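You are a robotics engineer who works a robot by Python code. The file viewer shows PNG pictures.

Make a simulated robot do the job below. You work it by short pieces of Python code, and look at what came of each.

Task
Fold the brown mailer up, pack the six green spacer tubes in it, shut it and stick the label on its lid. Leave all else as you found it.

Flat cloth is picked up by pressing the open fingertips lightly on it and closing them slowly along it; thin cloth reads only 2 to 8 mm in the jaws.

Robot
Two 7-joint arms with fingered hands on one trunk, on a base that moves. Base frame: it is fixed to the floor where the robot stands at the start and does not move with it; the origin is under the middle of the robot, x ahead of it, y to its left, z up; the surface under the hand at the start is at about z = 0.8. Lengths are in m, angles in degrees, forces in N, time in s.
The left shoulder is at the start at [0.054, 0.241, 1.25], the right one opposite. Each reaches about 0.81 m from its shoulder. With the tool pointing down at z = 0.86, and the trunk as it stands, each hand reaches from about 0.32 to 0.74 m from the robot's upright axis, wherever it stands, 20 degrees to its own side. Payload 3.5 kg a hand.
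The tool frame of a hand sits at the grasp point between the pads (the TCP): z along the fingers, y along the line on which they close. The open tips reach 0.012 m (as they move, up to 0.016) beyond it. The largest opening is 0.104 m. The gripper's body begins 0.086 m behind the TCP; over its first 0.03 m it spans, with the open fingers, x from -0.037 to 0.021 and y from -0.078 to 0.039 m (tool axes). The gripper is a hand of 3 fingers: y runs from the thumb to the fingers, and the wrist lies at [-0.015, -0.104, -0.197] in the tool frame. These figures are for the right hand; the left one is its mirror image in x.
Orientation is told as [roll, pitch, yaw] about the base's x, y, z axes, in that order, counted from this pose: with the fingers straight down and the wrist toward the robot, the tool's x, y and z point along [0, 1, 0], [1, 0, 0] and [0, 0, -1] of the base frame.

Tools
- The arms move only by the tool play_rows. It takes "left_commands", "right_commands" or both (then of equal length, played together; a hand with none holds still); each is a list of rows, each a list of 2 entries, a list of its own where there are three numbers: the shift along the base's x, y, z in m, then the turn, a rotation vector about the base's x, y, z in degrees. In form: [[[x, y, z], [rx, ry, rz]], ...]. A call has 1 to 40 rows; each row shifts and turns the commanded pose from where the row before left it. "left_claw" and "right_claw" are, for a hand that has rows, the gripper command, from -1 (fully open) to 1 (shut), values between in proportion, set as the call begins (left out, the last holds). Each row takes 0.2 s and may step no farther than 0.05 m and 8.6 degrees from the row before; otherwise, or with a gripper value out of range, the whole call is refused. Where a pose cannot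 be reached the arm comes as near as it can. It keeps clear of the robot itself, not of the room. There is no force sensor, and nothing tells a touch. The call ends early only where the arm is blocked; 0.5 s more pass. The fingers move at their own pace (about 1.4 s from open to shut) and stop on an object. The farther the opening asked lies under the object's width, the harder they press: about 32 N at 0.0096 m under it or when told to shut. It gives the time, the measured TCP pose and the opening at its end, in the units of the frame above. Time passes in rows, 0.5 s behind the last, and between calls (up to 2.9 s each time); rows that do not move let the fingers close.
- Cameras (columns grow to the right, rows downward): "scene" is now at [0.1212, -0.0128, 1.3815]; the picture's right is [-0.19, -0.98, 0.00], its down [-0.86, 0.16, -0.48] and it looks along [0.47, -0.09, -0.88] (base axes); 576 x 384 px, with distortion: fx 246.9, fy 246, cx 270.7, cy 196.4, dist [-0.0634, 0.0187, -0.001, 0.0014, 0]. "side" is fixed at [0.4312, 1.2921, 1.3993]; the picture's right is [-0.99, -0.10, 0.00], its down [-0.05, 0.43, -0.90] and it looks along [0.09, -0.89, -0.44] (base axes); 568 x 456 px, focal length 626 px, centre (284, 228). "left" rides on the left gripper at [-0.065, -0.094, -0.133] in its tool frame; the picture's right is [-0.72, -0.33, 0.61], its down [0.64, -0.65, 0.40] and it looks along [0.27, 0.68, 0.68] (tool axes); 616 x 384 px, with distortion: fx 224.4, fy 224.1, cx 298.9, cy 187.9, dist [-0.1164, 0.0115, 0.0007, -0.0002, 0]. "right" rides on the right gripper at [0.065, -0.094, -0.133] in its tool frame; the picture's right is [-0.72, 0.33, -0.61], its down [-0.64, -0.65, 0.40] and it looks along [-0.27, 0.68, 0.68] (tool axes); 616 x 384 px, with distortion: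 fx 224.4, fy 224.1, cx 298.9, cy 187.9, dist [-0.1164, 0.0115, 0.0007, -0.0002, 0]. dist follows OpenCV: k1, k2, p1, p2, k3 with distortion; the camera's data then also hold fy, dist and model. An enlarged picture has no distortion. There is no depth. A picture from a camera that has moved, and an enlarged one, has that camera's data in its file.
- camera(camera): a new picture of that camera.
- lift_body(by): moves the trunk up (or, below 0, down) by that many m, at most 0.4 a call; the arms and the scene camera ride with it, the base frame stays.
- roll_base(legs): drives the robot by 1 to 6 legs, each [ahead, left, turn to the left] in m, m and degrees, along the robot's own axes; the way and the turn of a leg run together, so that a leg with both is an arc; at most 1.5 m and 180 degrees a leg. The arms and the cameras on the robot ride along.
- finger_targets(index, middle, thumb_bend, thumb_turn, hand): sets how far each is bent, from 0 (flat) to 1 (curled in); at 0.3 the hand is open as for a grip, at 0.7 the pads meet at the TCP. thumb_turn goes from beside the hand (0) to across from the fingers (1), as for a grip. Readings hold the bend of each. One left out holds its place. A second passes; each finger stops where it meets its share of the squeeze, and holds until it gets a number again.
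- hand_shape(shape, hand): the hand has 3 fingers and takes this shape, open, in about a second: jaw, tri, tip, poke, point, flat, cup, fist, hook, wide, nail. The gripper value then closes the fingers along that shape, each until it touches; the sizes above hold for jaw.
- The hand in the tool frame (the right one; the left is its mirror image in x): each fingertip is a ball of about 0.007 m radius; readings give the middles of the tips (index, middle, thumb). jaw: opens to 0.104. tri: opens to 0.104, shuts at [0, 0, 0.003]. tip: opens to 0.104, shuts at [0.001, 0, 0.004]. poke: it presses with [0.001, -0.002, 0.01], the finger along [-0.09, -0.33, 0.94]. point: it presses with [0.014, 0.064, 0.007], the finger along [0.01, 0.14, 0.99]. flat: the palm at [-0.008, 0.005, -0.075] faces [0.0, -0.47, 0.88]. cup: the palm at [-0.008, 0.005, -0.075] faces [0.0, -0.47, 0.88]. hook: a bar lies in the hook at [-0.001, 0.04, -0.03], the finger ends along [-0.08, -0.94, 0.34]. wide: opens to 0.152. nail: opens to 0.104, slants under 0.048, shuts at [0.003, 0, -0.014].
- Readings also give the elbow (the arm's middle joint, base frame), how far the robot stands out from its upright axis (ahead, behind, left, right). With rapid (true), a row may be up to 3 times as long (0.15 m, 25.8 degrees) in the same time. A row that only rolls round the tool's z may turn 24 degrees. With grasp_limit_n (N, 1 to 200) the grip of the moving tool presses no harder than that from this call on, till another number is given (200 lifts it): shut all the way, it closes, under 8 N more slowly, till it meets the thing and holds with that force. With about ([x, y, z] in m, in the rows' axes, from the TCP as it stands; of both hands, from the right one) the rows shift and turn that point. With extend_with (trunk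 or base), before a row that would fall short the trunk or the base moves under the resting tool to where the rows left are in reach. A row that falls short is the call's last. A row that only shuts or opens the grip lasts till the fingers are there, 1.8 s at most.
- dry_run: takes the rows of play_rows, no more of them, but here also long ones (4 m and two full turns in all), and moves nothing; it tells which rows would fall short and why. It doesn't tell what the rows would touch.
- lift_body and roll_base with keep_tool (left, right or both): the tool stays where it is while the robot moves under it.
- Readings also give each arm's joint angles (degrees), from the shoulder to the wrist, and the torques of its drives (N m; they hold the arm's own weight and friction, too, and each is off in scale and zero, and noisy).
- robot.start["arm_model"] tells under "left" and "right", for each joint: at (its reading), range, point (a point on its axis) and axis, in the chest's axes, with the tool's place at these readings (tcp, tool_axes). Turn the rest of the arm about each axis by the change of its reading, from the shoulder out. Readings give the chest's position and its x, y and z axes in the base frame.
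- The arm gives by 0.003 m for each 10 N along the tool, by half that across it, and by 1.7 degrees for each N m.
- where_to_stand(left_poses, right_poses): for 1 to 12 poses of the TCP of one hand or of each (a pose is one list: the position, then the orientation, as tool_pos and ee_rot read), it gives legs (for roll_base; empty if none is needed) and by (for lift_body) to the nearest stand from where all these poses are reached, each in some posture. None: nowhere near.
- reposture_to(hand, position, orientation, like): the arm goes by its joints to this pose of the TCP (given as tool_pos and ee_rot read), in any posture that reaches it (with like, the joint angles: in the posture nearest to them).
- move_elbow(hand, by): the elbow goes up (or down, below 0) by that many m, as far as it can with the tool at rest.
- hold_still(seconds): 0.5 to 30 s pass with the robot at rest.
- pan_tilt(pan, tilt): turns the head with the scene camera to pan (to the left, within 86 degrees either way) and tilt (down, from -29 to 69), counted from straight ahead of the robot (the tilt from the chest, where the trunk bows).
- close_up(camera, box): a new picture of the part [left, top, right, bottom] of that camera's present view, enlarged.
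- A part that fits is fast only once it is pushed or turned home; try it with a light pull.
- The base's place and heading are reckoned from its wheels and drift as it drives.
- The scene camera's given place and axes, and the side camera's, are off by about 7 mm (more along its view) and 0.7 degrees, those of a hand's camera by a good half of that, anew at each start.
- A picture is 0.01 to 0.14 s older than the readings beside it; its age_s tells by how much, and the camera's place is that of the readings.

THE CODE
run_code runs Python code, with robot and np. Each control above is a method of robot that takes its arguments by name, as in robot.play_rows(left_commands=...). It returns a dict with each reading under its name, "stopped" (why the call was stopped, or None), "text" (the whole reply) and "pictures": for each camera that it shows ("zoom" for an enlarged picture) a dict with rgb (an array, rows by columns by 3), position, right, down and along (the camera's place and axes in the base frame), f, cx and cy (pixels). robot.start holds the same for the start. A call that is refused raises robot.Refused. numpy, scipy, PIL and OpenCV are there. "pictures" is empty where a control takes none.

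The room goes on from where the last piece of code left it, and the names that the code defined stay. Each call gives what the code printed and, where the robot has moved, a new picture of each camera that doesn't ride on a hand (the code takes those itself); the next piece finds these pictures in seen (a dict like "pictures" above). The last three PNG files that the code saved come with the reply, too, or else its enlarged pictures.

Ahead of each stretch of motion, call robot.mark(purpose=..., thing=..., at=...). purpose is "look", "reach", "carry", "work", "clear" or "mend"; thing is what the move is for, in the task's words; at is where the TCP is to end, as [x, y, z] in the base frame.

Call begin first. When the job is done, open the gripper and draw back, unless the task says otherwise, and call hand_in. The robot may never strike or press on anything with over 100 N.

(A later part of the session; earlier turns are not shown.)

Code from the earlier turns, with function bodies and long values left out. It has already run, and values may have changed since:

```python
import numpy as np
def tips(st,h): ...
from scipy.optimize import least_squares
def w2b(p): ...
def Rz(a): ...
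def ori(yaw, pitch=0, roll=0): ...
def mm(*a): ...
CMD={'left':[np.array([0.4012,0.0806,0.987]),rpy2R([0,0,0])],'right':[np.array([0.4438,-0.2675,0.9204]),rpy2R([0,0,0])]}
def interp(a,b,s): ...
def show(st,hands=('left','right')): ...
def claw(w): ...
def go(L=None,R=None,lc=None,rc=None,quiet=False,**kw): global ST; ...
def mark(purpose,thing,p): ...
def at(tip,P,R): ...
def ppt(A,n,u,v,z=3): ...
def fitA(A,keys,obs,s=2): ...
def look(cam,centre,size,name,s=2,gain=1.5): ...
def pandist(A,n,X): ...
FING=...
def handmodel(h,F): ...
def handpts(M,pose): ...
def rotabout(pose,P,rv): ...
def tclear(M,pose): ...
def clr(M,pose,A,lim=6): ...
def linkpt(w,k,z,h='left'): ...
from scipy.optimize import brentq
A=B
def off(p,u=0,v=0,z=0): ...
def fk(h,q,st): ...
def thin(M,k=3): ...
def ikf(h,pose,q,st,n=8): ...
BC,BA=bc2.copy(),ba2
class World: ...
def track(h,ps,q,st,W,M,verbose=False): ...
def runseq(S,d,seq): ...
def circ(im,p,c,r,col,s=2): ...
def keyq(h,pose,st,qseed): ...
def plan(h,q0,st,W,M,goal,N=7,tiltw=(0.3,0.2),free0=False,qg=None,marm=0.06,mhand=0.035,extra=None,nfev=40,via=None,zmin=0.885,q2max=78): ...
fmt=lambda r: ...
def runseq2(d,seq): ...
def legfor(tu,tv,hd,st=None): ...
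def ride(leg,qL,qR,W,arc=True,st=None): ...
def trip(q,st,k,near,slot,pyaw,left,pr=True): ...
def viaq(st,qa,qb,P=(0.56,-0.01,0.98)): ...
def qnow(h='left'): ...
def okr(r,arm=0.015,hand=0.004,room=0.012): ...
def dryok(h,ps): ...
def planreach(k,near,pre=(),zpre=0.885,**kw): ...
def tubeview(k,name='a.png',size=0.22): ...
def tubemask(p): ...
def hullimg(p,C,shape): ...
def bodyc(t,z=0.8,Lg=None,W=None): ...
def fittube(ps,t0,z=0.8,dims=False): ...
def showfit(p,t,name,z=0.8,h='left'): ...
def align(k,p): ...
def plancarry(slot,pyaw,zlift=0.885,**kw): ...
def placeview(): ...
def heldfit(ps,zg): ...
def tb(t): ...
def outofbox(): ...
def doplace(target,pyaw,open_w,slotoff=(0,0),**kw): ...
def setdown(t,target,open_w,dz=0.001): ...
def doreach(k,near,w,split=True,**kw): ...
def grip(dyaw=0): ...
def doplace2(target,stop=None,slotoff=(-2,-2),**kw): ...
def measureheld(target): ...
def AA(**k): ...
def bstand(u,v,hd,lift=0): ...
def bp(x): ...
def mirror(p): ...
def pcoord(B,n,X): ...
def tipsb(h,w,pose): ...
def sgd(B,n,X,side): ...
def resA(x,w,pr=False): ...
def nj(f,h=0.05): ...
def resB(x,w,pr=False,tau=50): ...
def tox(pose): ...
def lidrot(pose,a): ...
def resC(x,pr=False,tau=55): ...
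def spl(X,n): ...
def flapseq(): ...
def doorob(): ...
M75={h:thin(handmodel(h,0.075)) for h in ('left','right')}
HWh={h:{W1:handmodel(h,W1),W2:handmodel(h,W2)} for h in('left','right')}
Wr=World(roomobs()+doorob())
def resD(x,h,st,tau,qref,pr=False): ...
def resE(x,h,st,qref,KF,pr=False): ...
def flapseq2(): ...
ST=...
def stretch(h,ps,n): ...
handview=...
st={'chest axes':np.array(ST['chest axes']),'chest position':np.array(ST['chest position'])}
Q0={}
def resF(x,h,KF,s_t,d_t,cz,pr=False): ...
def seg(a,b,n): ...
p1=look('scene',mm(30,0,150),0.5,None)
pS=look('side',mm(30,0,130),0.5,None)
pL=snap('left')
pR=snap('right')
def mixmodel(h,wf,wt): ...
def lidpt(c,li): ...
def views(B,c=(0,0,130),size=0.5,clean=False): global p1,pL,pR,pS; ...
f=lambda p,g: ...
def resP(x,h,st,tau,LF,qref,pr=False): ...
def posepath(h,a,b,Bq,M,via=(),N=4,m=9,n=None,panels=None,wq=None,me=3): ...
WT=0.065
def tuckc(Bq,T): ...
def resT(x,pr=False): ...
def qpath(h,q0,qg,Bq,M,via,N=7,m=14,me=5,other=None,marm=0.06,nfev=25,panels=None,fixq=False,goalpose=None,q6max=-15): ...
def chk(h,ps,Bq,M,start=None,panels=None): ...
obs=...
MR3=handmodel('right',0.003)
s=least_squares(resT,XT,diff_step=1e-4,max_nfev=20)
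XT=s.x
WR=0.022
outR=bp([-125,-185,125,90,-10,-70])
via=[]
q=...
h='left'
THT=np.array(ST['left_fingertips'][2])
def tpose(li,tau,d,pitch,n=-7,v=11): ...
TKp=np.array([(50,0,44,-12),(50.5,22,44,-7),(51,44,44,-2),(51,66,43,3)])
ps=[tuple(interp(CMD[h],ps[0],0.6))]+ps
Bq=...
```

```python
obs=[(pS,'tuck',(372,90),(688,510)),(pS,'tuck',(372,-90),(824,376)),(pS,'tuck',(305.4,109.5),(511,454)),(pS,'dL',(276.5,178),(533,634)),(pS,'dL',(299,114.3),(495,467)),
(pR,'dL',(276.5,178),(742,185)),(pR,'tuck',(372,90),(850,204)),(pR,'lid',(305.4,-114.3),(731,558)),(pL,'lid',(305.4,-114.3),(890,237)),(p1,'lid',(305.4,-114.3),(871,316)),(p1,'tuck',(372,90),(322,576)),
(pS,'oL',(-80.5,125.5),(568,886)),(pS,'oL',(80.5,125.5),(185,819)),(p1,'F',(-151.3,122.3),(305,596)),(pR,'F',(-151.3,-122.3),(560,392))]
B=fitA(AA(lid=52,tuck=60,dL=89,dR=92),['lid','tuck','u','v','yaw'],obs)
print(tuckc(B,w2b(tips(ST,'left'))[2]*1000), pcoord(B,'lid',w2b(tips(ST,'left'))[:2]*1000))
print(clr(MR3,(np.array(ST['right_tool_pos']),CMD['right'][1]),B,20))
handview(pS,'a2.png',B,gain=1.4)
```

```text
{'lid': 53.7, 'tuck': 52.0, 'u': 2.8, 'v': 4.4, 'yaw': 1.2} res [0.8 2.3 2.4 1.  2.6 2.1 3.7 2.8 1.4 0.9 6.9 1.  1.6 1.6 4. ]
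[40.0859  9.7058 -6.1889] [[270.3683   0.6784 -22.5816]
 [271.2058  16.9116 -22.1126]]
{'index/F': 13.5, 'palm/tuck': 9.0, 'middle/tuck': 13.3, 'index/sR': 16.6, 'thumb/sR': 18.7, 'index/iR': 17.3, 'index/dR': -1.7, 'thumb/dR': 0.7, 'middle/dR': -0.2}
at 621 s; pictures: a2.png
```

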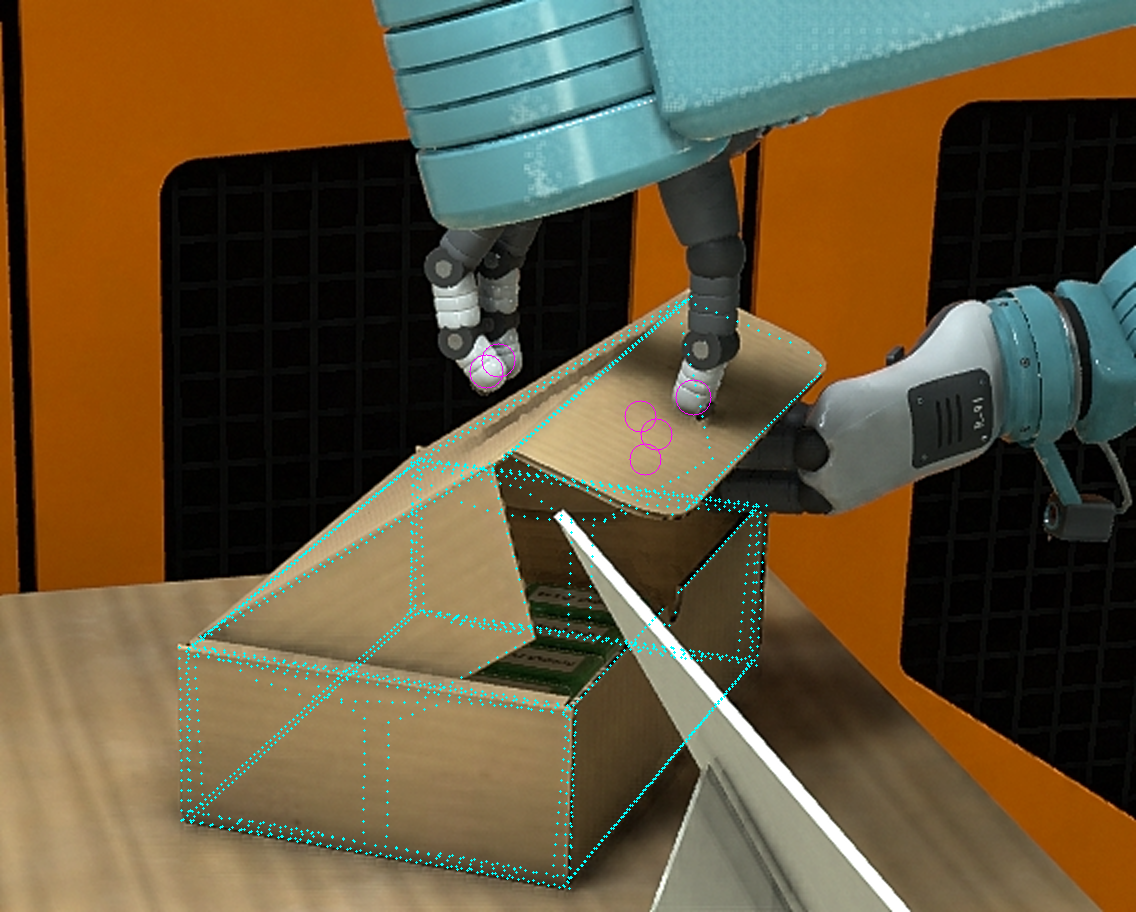

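```python
A.update(u=2.8,v=3.8,yaw=1.0)
F3={k:np.array(FING['shut'][k],float).copy() for k in 'imt'}
for k,tp in zip('imt',ST['right_fingertips']): 
    dlt=np.array(tp)*1000-linkpt(0.0,k,tp[2]*1000,'right'); F3[k]+=np.outer([1,.75,.45,0],dlt*[1,1,0])
print(ST['right_fingertips'],FING['shut'])
MR3=handmodel('right',F3); pa=off(CMD['right'],2.5,-0.5,1); Pp=pa[0]+pa[1]@np.array([0,0,0.003])
for a in (0,4,7,10):
  for yw in (0,10):
    p=rotabout(rotabout(pa,Pp,Rz(BA)@np.array([0,-a,0])),Pp,np.array([0,0,yw])); X=handpts(MR3,p)
    print(a,yw,tox(p).round(0),[round(float((sgd(AA(lid=54,tuck=t_),'tuck',X,1)-MR3[2]).min()),1) for t_ in (60,65,70,75,80)],'F',(pandist(A,'F',X)-MR3[2]).min().round(1),'sR',(pandist(A,'sR',X)-MR3[2]).min().round(1),tclear(MR3,p))
a=look('side',mm(-80,-90,110),0.2,'a1.png',gain=2.0); a=look('left',mm(-90,-90,110),0.2,'a2.png',gain=2.0); a=look('right',mm(-70,-80,105),0.2,'a3.png',gain=2.2)
```

```text
[[0.0093, 0.0054, 0.0043], [-0.0104, 0.0063, 0.0042], [0.002, -0.0061, 0.0031]] {'i': [(6, 7, 4), (7, 20, -8), (9, 32, -32), (11, 31, -79)], 'm': [(-11, 7, 4), (-12, 22, -6), (-13, 38, -30), (-14, 31, -82)], 't': [(0, -8, 3), (0, -20, -15), (0, -32, -52), (0, -37, -88)]}
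0 0 [ -30. -110.  103.   87.   -4.  -84.] [2.8, -0.8, -5.2, -9.0, -14.7] F 12.9 sR 12.9 85.5
0 10 [ -30. -111.  103.   97.   -4.  -84.] [4.8, 0.2, -4.0, -7.2, -12.5] F 12.4 sR 12.9 85.5
4 0 [ -30. -110.  103.   86.   -4.  -88.] [8.1, 4.4, -0.2, -4.5, -7.9] F 9.8 sR 12.9 81.7
4 10 [ -30. -111.  103.   96.   -4.  -88.] [9.7, 4.9, 0.4, -3.8, -7.4] F 9.7 sR 13.0 81.4
7 0 [ -30. -110.  103.   86.   -3.  -91.] [12.3, 8.3, 3.5, -0.9, -4.9] F 7.2 sR 13.0 76.1
7 10 [ -30. -111.  103.   96.   -3.  -91.] [13.5, 8.4, 3.6, -0.8, -4.9] F 7.5 sR 13.1 75.5
10 0 [ -30. -110.  102.   86.   -3.  -93.] [16.5, 12.0, 7.1, 2.5, -1.7] F 4.6 sR 13.0 70.6
10 10 [ -30. -111.  102.   96.   -3.  -93.] [17.0, 11.9, 6.9, 2.2, -2.1] F 5.0 sR 13.2 69.6
at 621 s; pictures: a1.png, a2.png, a3.png
```

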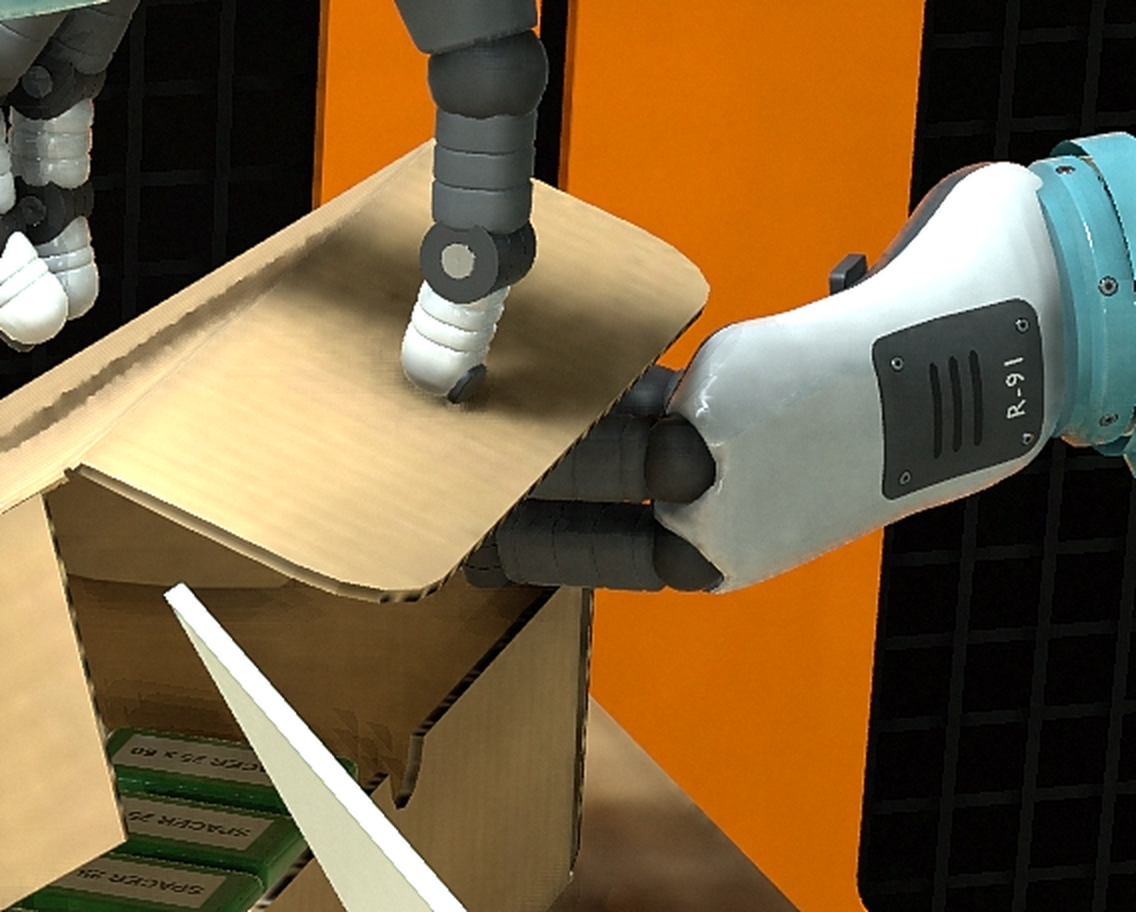

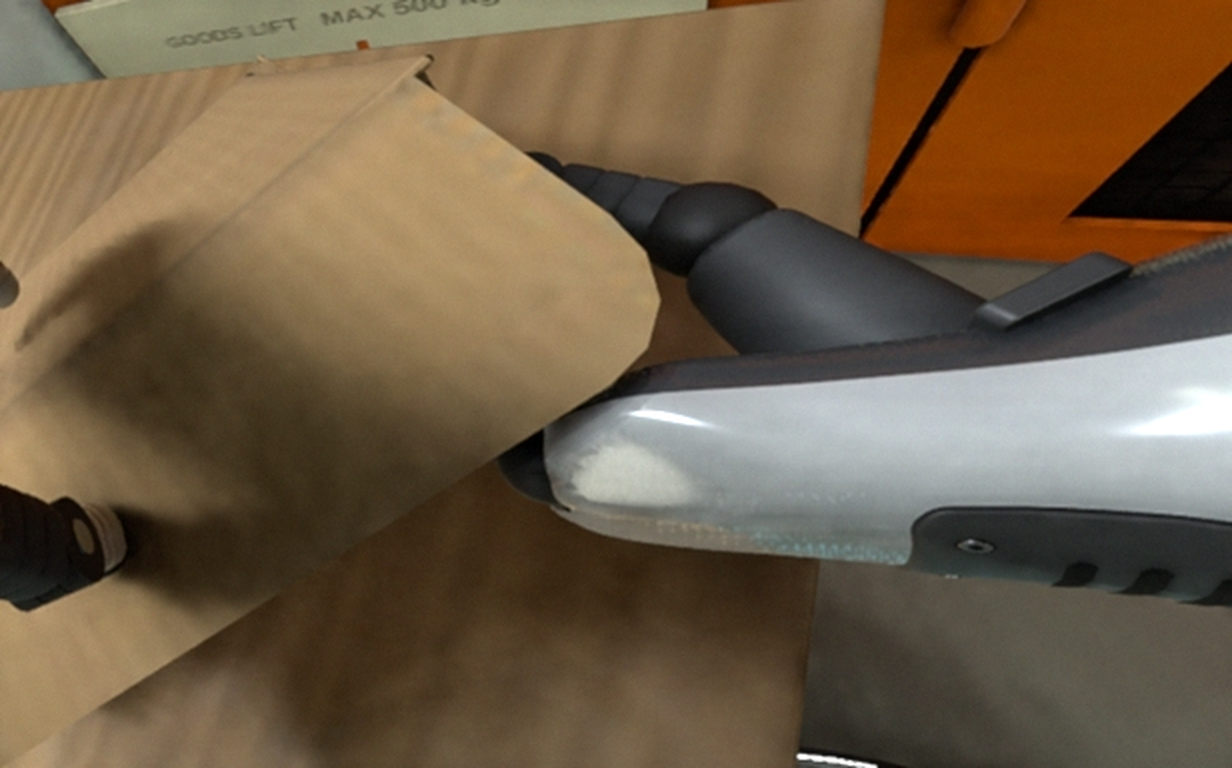

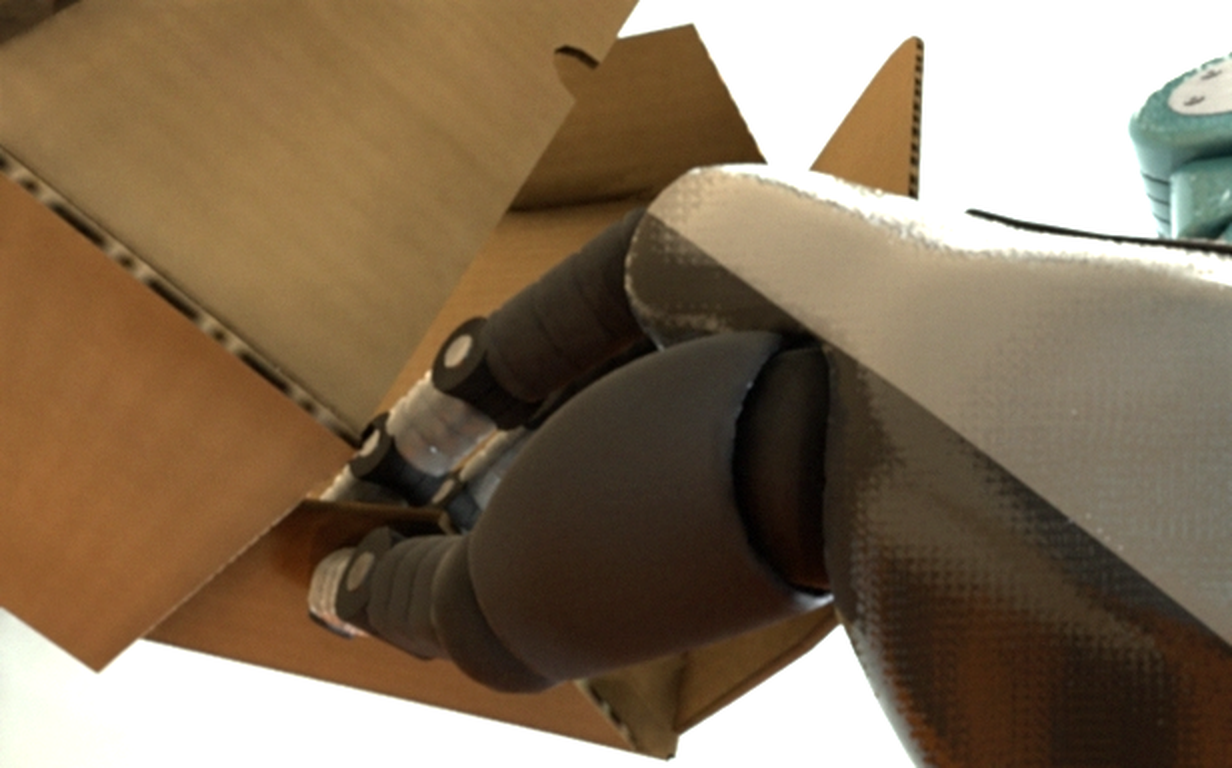

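```python
h='right'; Pp=CMD[h][0]+CMD[h][1]@np.array([0,0,0.003]); MM=M75[h] if isinstance(M75,dict) else M75
for yw in (0,-5,5):
    r7=[rotabout(rotabout(tuple(CMD[h]),Pp,Rz(BA)@np.array([0,-7*s_,0])),Pp,np.array([0,0,yw*s_])) for s_ in (1/3,2/3,1)]
    q,o,Q=track(h,r7,qnow(h),st,Wr,MM); print(yw,[x.round(0).tolist() for x in Q],o['err'],o['dq'])
r7=[rotabout(tuple(CMD[h]),Pp,Rz(BA)@np.array([0,-7*s_,0])) for s_ in (1/3,2/3,1)]; q7=track(h,r7,qnow(h),st,Wr,MM)[0]
Bq=AA(lid=54.5,tuck=70,dL=89,dR=88); x7=tox(r7[-1]); print(x7.round(1))
for name,W_ in (('a',[[-55,-111,101,86,-3,-91],[-80,-122,100,86,-3,-91],[-100,-148,102,86,-5,-91],[-108,-180,110,86,-8,-91]]),('b',[[-55,-111,101,85,-3,-91],[-80,-122,100,83,-3,-91],[-100,-148,102,79,-5,-91],[-108,-180,110,73,-8,-91]]),('c',[[-55,-111,101,87,-3,-91],[-80,-122,100,90,-3,-90],[-100,-148,102,95,-5,-88],[-108,-180,110,100,-8,-85]])):
    ps=[bp(x) for x in W_]; q,o,Q=track(h,ps,q7,st,Wr,MM); print(name,[x.round(0).tolist() for x in Q],o)
    print([clr(handmodel(h,WR),off(p,2,0,1),Bq,10) for p in [r7[-1]]+ps],dryok(h,r7+ps))
```

```text
0 [[-16.0, 21.0, -28.0, 117.0, -21.0, -5.0, -61.0], [-17.0, 20.0, -27.0, 116.0, -23.0, -1.0, -63.0], [-17.0, 18.0, -25.0, 114.0, -24.0, 3.0, -64.0]] 0.051 3.939
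-5 [[-17.0, 19.0, -27.0, 117.0, -22.0, -5.0, -62.0], [-18.0, 15.0, -25.0, 116.0, -25.0, -1.0, -64.0], [-20.0, 11.0, -23.0, 114.0, -27.0, 2.0, -66.0]] 0.098 4.162
5 [[-15.0, 24.0, -29.0, 117.0, -20.0, -4.0, -61.0], [-15.0, 24.0, -28.0, 115.0, -21.0, 0.0, -61.0], [-14.0, 24.0, -28.0, 113.0, -21.0, 5.0, -62.0]] 0.039 4.469
[ -32.7 -109.6  101.6   86.1   -3.4  -90.5]
a [[-22.0, 17.0, -24.0, 115.0, -25.0, 6.0, -65.0], [-28.0, 17.0, -22.0, 118.0, -25.0, 9.0, -66.0], [-33.0, 20.0, -18.0, 121.0, -25.0, 11.0, -67.0], [-37.0, 25.0, -14.0, 124.0, -24.0, 11.0, -65.0]] {'err': 0.079, 'arm': 0.387, 'hand': 0.344, 'room': 0.344, 'q4': 115.322, 'lim': 19.636, 'dq': 5.602, 'ka': 'door', 'kh': 'door', 'kr': 'door'}
[{'index/F': 8.0, 'palm/tuck': 8.8, 'middle/tuck': 2.0, 'thumb/dR': 6.2}, {'index/F': 9.0, 'middle/tuck': 3.6, 'thumb/dR': 6.8}, {'middle/tuck': 5.1}, {}, {}] True
b [[-23.0, 15.0, -23.0, 115.0, -25.0, 6.0, -66.0], [-29.0, 13.0, -21.0, 117.0, -27.0, 9.0, -68.0], [-36.0, 11.0, -16.0, 121.0, -27.0, 10.0, -71.0], [-41.0, 7.0, -12.0, 125.0, -28.0, 9.0, -73.0]] {'err': 0.097, 'arm': 0.414, 'hand': 0.351, 'room': 0.351, 'q4': 115.315, 'lim': 19.402, 'dq': 6.682, 'ka': 'door', 'kh': 'door', 'kr': 'door'}
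[{'index/F': 8.0, 'palm/tuck': 8.8, 'middle/tuck': 2.0, 'thumb/dR': 6.2}, {'index/F': 8.9, 'middle/tuck': 3.6, 'thumb/dR': 6.8}, {'middle/tuck': 5.0}, {}, {}] True
c [[-22.0, 18.0, -24.0, 115.0, -25.0, 6.0, -65.0], [-26.0, 23.0, -24.0, 118.0, -23.0, 9.0, -63.0], [-29.0, 34.0, -22.0, 122.0, -21.0, 10.0, -60.0], [-31.0, 46.0, -18.0, 126.0, -18.0, 10.0, -55.0]] {'err': 0.054, 'arm': 0.321, 'hand': 0.339, 'room': 0.339, 'q4': 115.313, 'lim': 18.024, 'dq': 12.304, 'ka': 'door', 'kh': 'door', 'kr': 'door'}
[{'index/F': 8.0, 'palm/tuck': 8.8, 'middle/tuck': 2.0, 'thumb/dR': 6.2}, {'index/F': 9.1, 'middle/tuck': 3.5, 'thumb/dR': 6.8}, {'middle/tuck': 4.9}, {}, {}] True
at 621 s; pictures: scene, side
```

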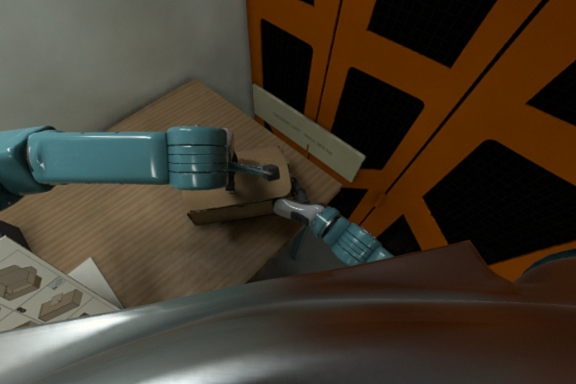

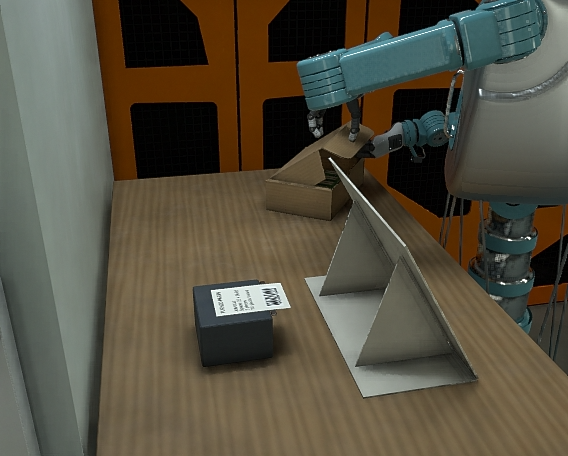

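```python
h='left'; FT=np.array([[-0.0059,0.0408,0.0042],[0.0103,0.0394,0.004]])
def fgap(p,li): return pcoord(AA(lid=li),'lid',w2b(p[0]+FT@p[1].T)*1000)
def fpitch(li,tau,d,n,gap,v=9): return brentq(lambda pt:-fgap(tpose(li,tau,d,pt,n,v),li)[:,2].mean()-7-gap,-30,40)
pt=fpitch(54,69,41,-3.5,2); print(pt,tuckc(AA(lid=53.7,tuck=52),w2b(CMD[h][0]+CMD[h][1]@THT)*1000))
ps=[tpose(53.8,55,40.5,2.0,-3,9),tpose(53.9,59,40.5,(2+pt)/2+.5,-3.2,9),tpose(54,64,41,pt+.5,-3.4,9),tpose(54,69,41,pt,-3.5,9)]
print([tox(p).round(0).tolist() for p in ps],fgap(ps[-1],54).round(0))
if dryok(h,ps):
    go(ps,r7)
    Bq=AA(lid=54,tuck=69,dL=89,dR=90)
    print(tuckc(Bq,w2b(tips(ST,h))[2]*1000),ST['left_fingertips'])
    views(Bq,c=(-30,0,125),size=0.45)
```

```text
0.26255274601348383 [40.0779  9.6835 -3.3184]
[[-42.0, 11.0, 161.0, 0.0, 2.0, -0.0], [-42.0, 11.0, 158.0, 0.0, 2.0, 0.0], [-41.0, 11.0, 153.0, 0.0, 1.0, -0.0], [-40.0, 11.0, 150.0, -0.0, 0.0, -0.0]] [[259.   2.  -9.]
 [260.  18.  -9.]]
left tcp(box) [-40.6  11.8 153.8] dev [-1.   0.4  4. ] rotdev [ 0.5  0.4 -0. ] w 0.0658 jaw [0.45, 0.45, 0.44, 0.99]
    tips(box) [[0.2, 5.9, 149.4], [-1.2, 22.1, 149.6], [-80.4, 11.8, 151.2]] q [76.3, 19.7, -92.4, 120.4, 33.5, -96.8, 96.3]
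right tcp(box) [ -31.1 -110.7   99.2] dev [ 1.5 -1.1 -2.4] rotdev [0.2 0.1 0. ] w 0.0 jaw [0.7, 0.7, 0.7, 1.0]
    tips(box) [[-27.5, -104.3, 97.7], [-26.5, -104.1, 109.3], [-28.9, -115.8, 96.1]] q [-17.1, 17.8, -25.2, 112.9, -23.9, 3.6, -63.6]
[38.7203  9.4211 -7.8444] [[-0.0059, 0.0408, 0.0042], [0.0103, 0.0394, 0.004], [0.0, -0.0398, 0.0028]]
at 622 s; pictures: scene, side, a1.png, a2.png, a3.png
```

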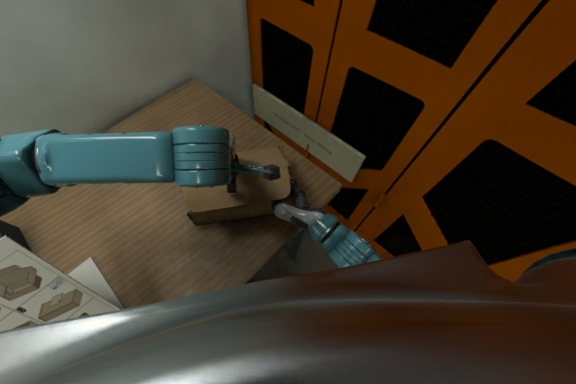

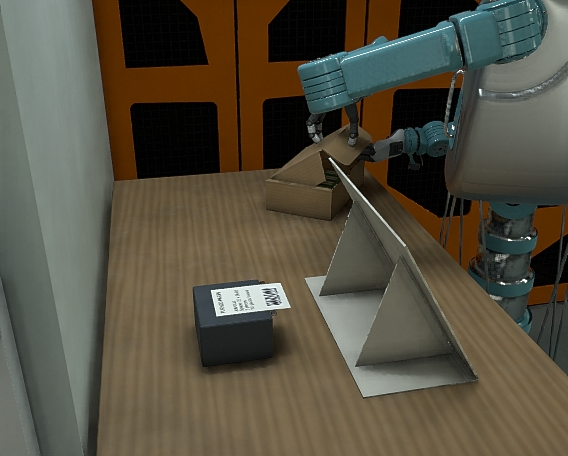

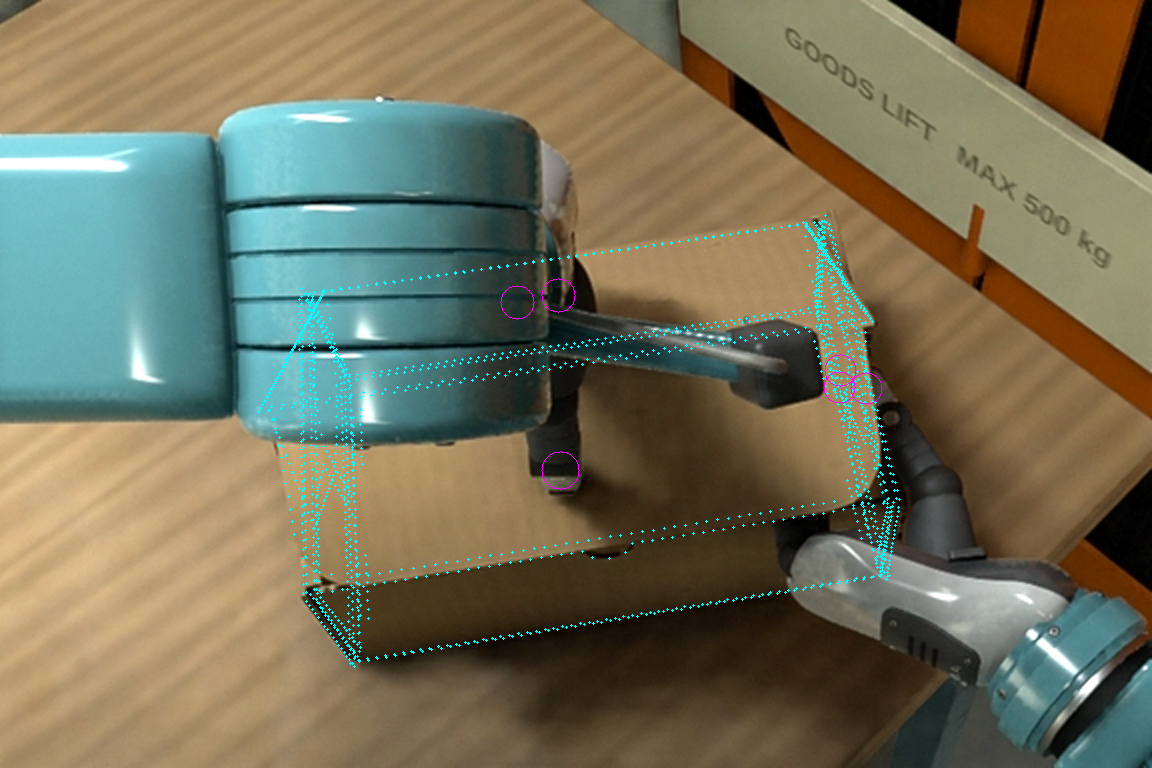

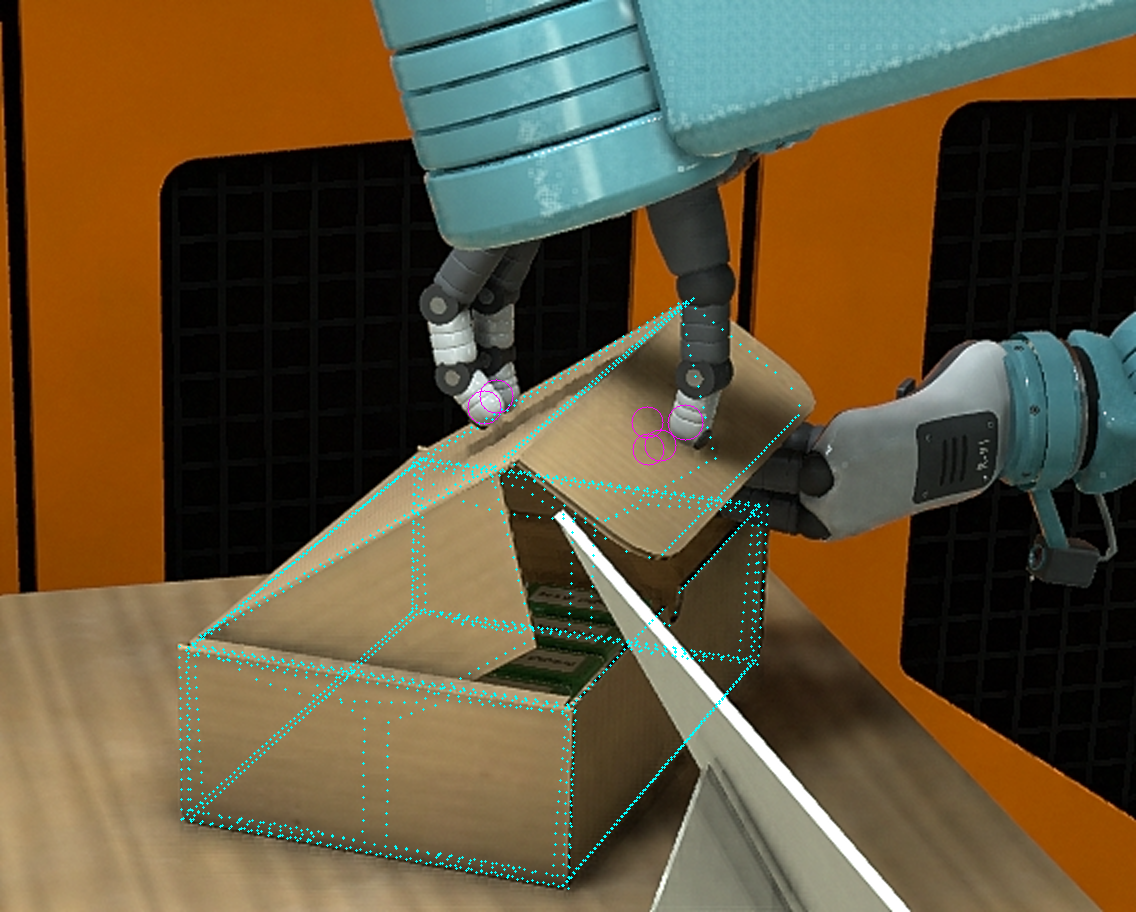

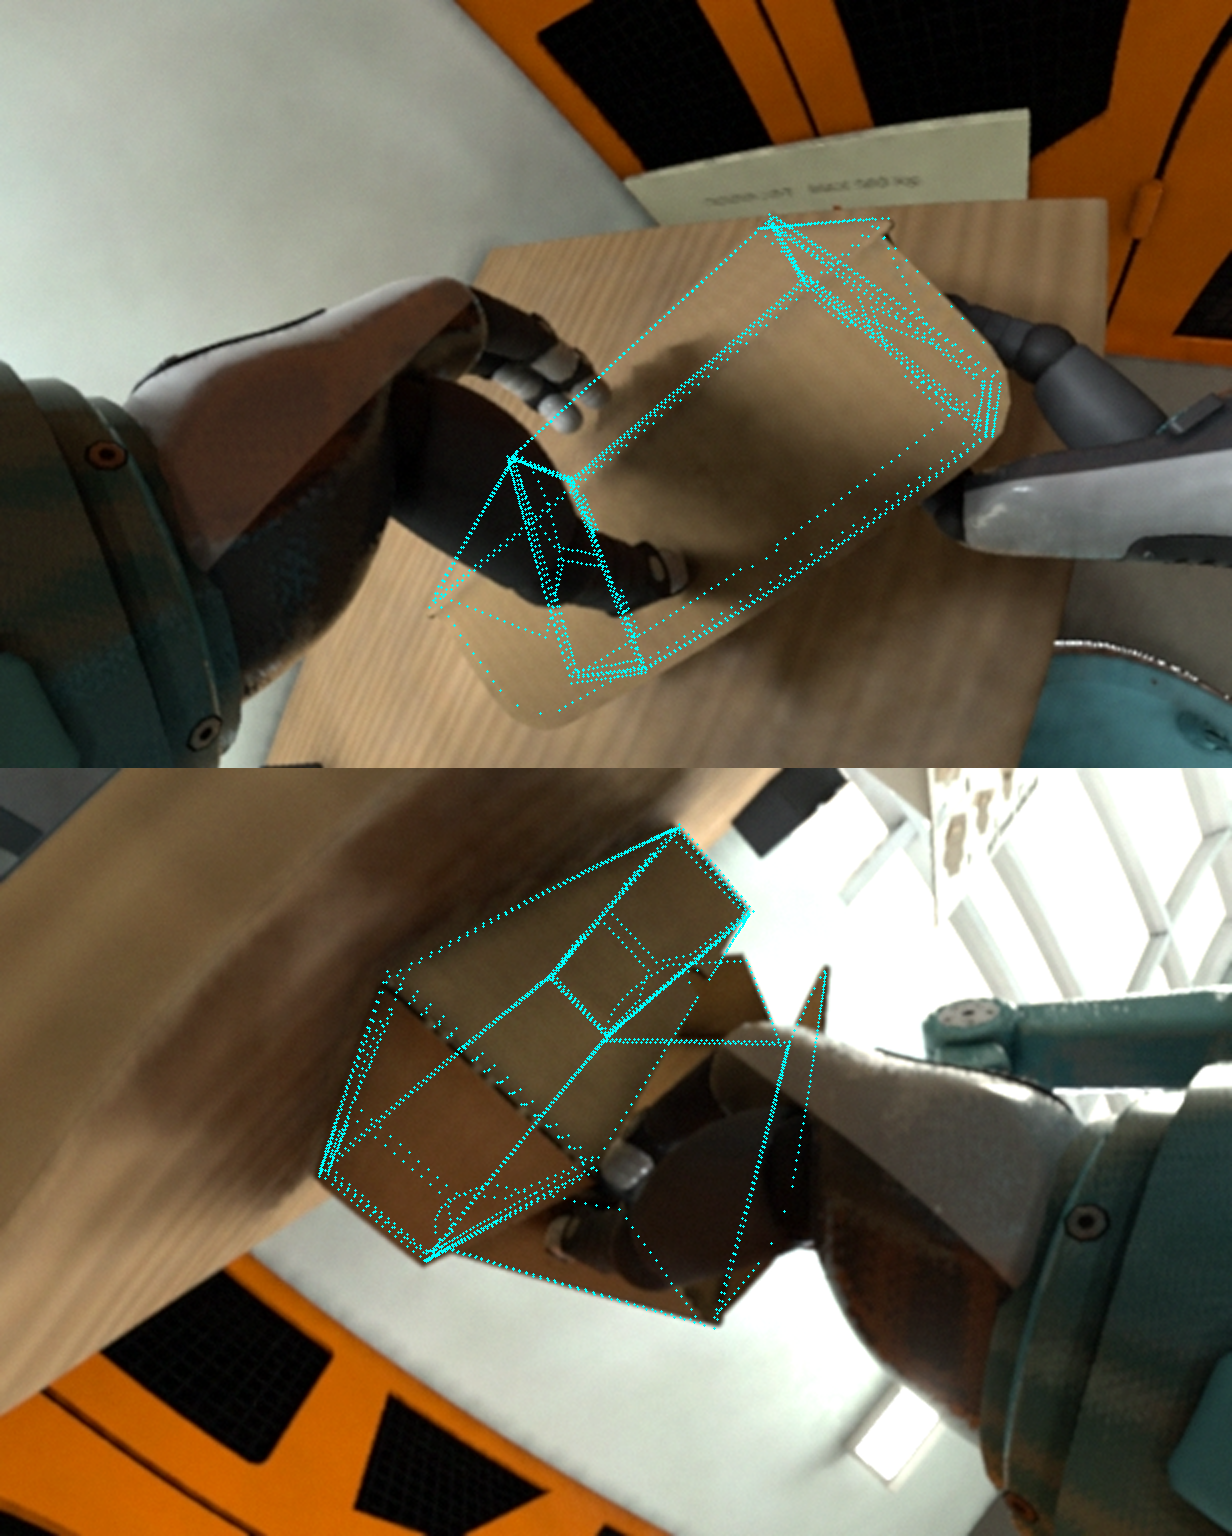

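```python
obs=[(pS,'tuck',(372,90),(673,554)),(pS,'tuck',(372,-90),(813,409)),(pS,'tuck',(305.4,109.5),(515,463)),(pS,'dL',(276.5,178),(536,645)),(pS,'dL',(299,114.3),(499,473)),
(pR,'dL',(276.5,178),(742,185)),(pR,'tuck',(372,90),(828,203)),(pR,'lid',(305.4,-114.3),(718,558)),(pL,'lid',(305.4,-114.3),(893,226)),(pL,'lid',(305.4,114.3),(430,616)),(p1,'lid',(305.4,-114.3),(875,325)),(p1,'tuck',(372,90),(335,583)),
(pS,'oL',(-80.5,125.5),(568,886)),(pS,'oL',(80.5,125.5),(185,819)),(p1,'F',(-151.3,122.3),(305,596))]
B=fitA(AA(lid=55,tuck=65,dL=89,dR=90),['lid','tuck','u','v','yaw'],obs)
print(tuckc(B,w2b(tips(ST,'left'))[2]*1000), pcoord(B,'lid',w2b(tips(ST,'left'))[:2]*1000))
print(clr(handmodel('right',0.0),(np.array(ST['right_tool_pos']),CMD['right'][1]),B,20))
a=look('side',mm(-80,-60,120),0.2,'a1.png',gain=2.0); a=look('right',mm(-85,-80,115),0.17,'a3.png',gain=2.4)
```

```text
{'lid': 54.8, 'tuck': 64.5, 'u': 1.4, 'v': 4.9, 'yaw': 0.8} res [0.7 2.1 2.4 0.6 2.2 3.7 3.3 1.7 0.9 1.4 2.8 6.  1.6 1.2 0.7]
[36.1175  8.0116 -5.576 ] [[260.4865   0.9944 -13.8367]
 [261.6127  17.211  -13.3997]]
{'index/F': 4.7, 'palm/tuck': 9.9, 'middle/tuck': 9.5, 'index/oR': 17.0, 'thumb/oR': 16.9, 'index/sR': 12.7, 'thumb/sR': 15.5, 'index/iR': 13.5, 'thumb/iR': 17.3, 'index/dR': -3.0, 'thumb/dR': -0.7, 'middle/dR': -2.0}
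at 622 s; pictures: a1.png, a3.png
```

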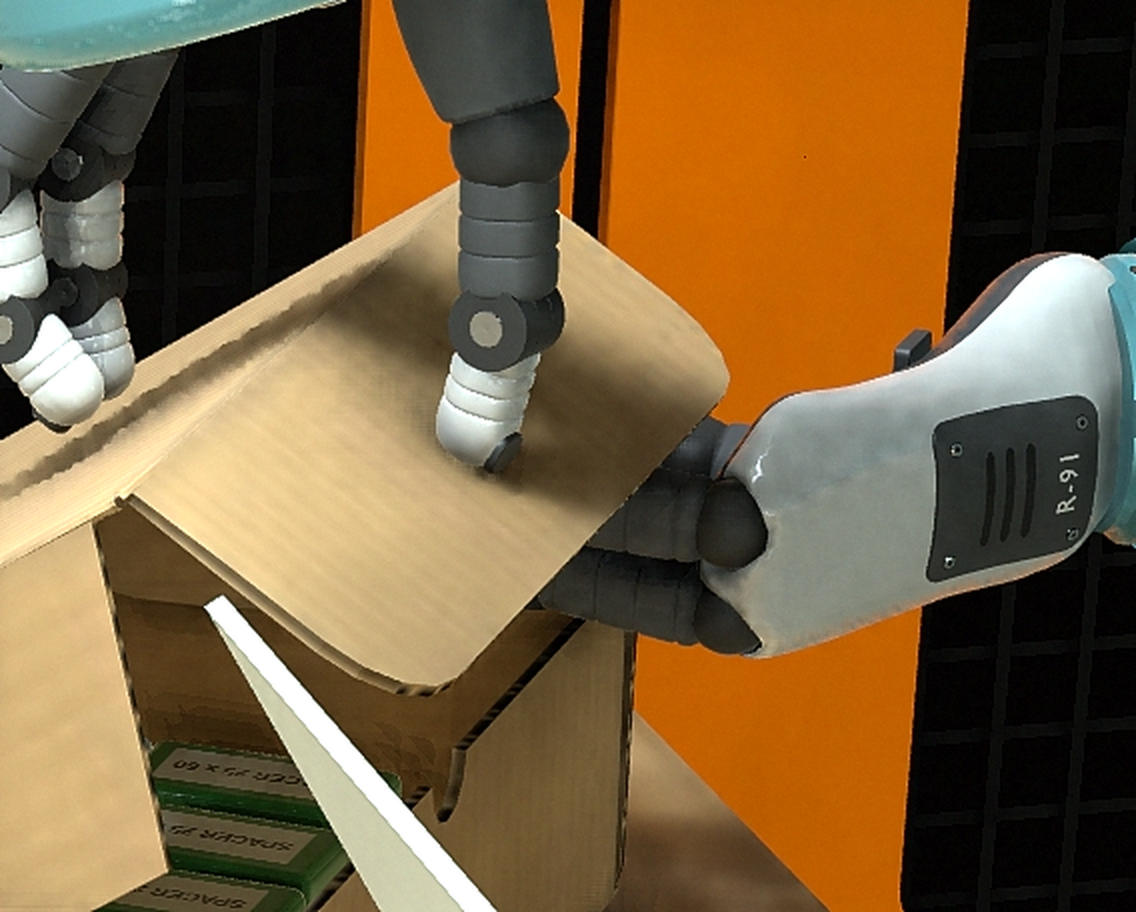

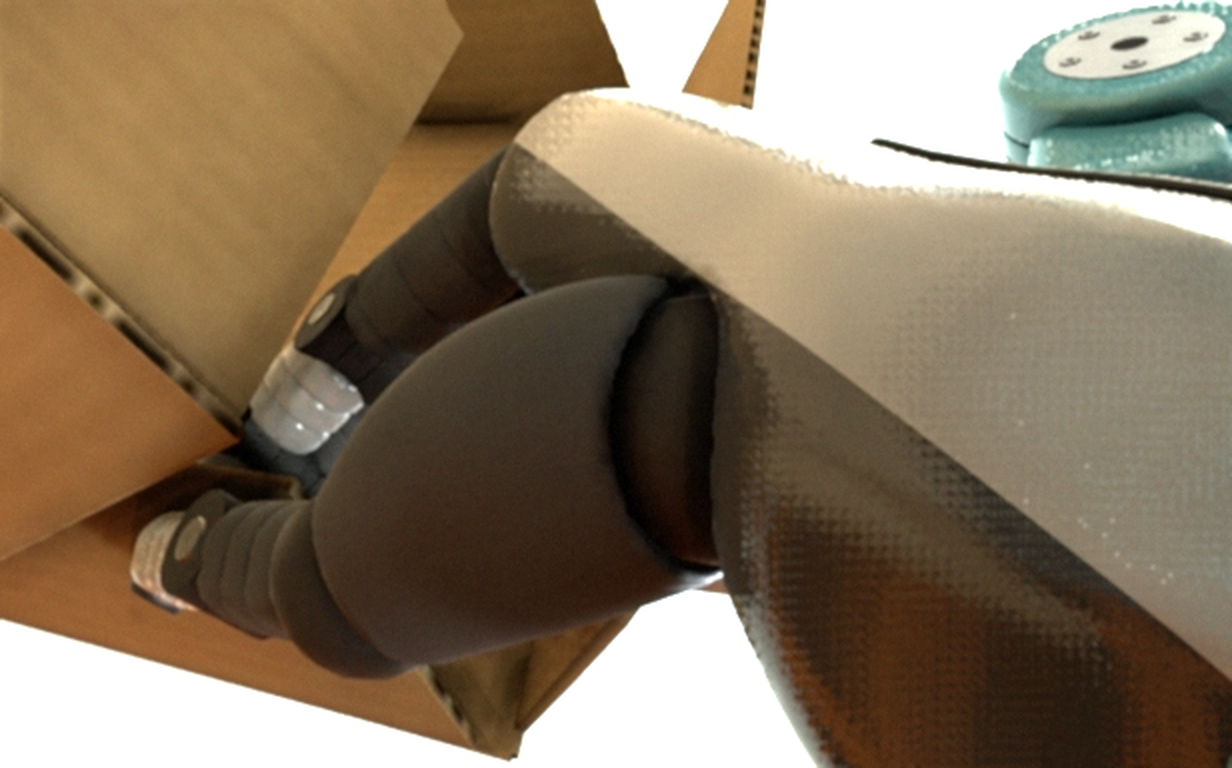

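```python
A.update(u=2.0,v=4.3,yaw=0.9); h='left'
c=tuckc(AA(lid=54.8,tuck=64.5),w2b(CMD[h][0]+CMD[h][1]@THT)*1000); print(c)
pt=fpitch(55.2,72,c[0],c[2],0.5,c[1]); print(pt)
ps=[tpose(55,68.3,c[0],pt/2,c[2],c[1]),tpose(55.2,72,c[0],pt,c[2],c[1])]
print([tox(p).round(0).tolist() for p in ps])
go(ps,None)
go(None,[tuple(CMD['right'])],rc=claw(WR)); show(ST,['left'])
Bq=AA(lid=55.2,tuck=72,dL=89,dR=89)
print(tuckc(Bq,w2b(tips(ST,h))[2]*1000),ST['left_fingertips'])
views(Bq,c=(-30,0,125),size=0.45)
```

```text
[38.6142  8.3433 -1.3753]
-0.39835459256899086
[[-39.0, 11.0, 147.0, 0.0, -0.0, 0.0], [-38.0, 11.0, 144.0, -0.0, -0.0, 0.0]]
left tcp(box) [-38.1   9.5 147.9] dev [-0.5 -1.9  4.1] rotdev [ 0.2  0.4 -0.2] w 0.0649 jaw [0.45, 0.45, 0.45, 0.99]
    tips(box) [[2.6, 3.5, 143.1], [1.3, 19.7, 143.4], [-77.5, 8.6, 144.9]] q [75.8, 19.8, -92.6, 119.0, 33.4, -95.4, 95.6]
right tcp(box) [ -33.2 -109.8  101.5] dev [-0.5 -0.3 -0.1] rotdev [ 0.1 -0.   0. ] w 0.0247 jaw [0.62, 0.61, 0.6, 1.0]
    tips(box) [[-27.7, -92.8, 94.0], [-27.7, -90.8, 111.3], [-32.6, -128.3, 102.8]] q [-17.2, 17.8, -25.2, 113.2, -23.9, 3.6, -63.6]
left tcp(box) [-39.4  10.4 145.7] dev [-1.8 -1.   1.9] rotdev [ 0.2  0.3 -0.2] w 0.0666 jaw [0.45, 0.45, 0.44, 0.99]
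    tips(box) [[1.3, 4.3, 141.0], [-0.0, 20.5, 141.2], [-82.5, 9.5, 143.3]] q [75.5, 19.7, -92.9, 119.1, 33.1, -95.4, 95.9]
[40.6526  6.5338 -6.1199] [[-0.0059, 0.0408, 0.0042], [0.0103, 0.0394, 0.004], [-0.001, -0.043, 0.0029]]
at 624 s; pictures: scene, side, a1.png, a2.png, a3.png
```

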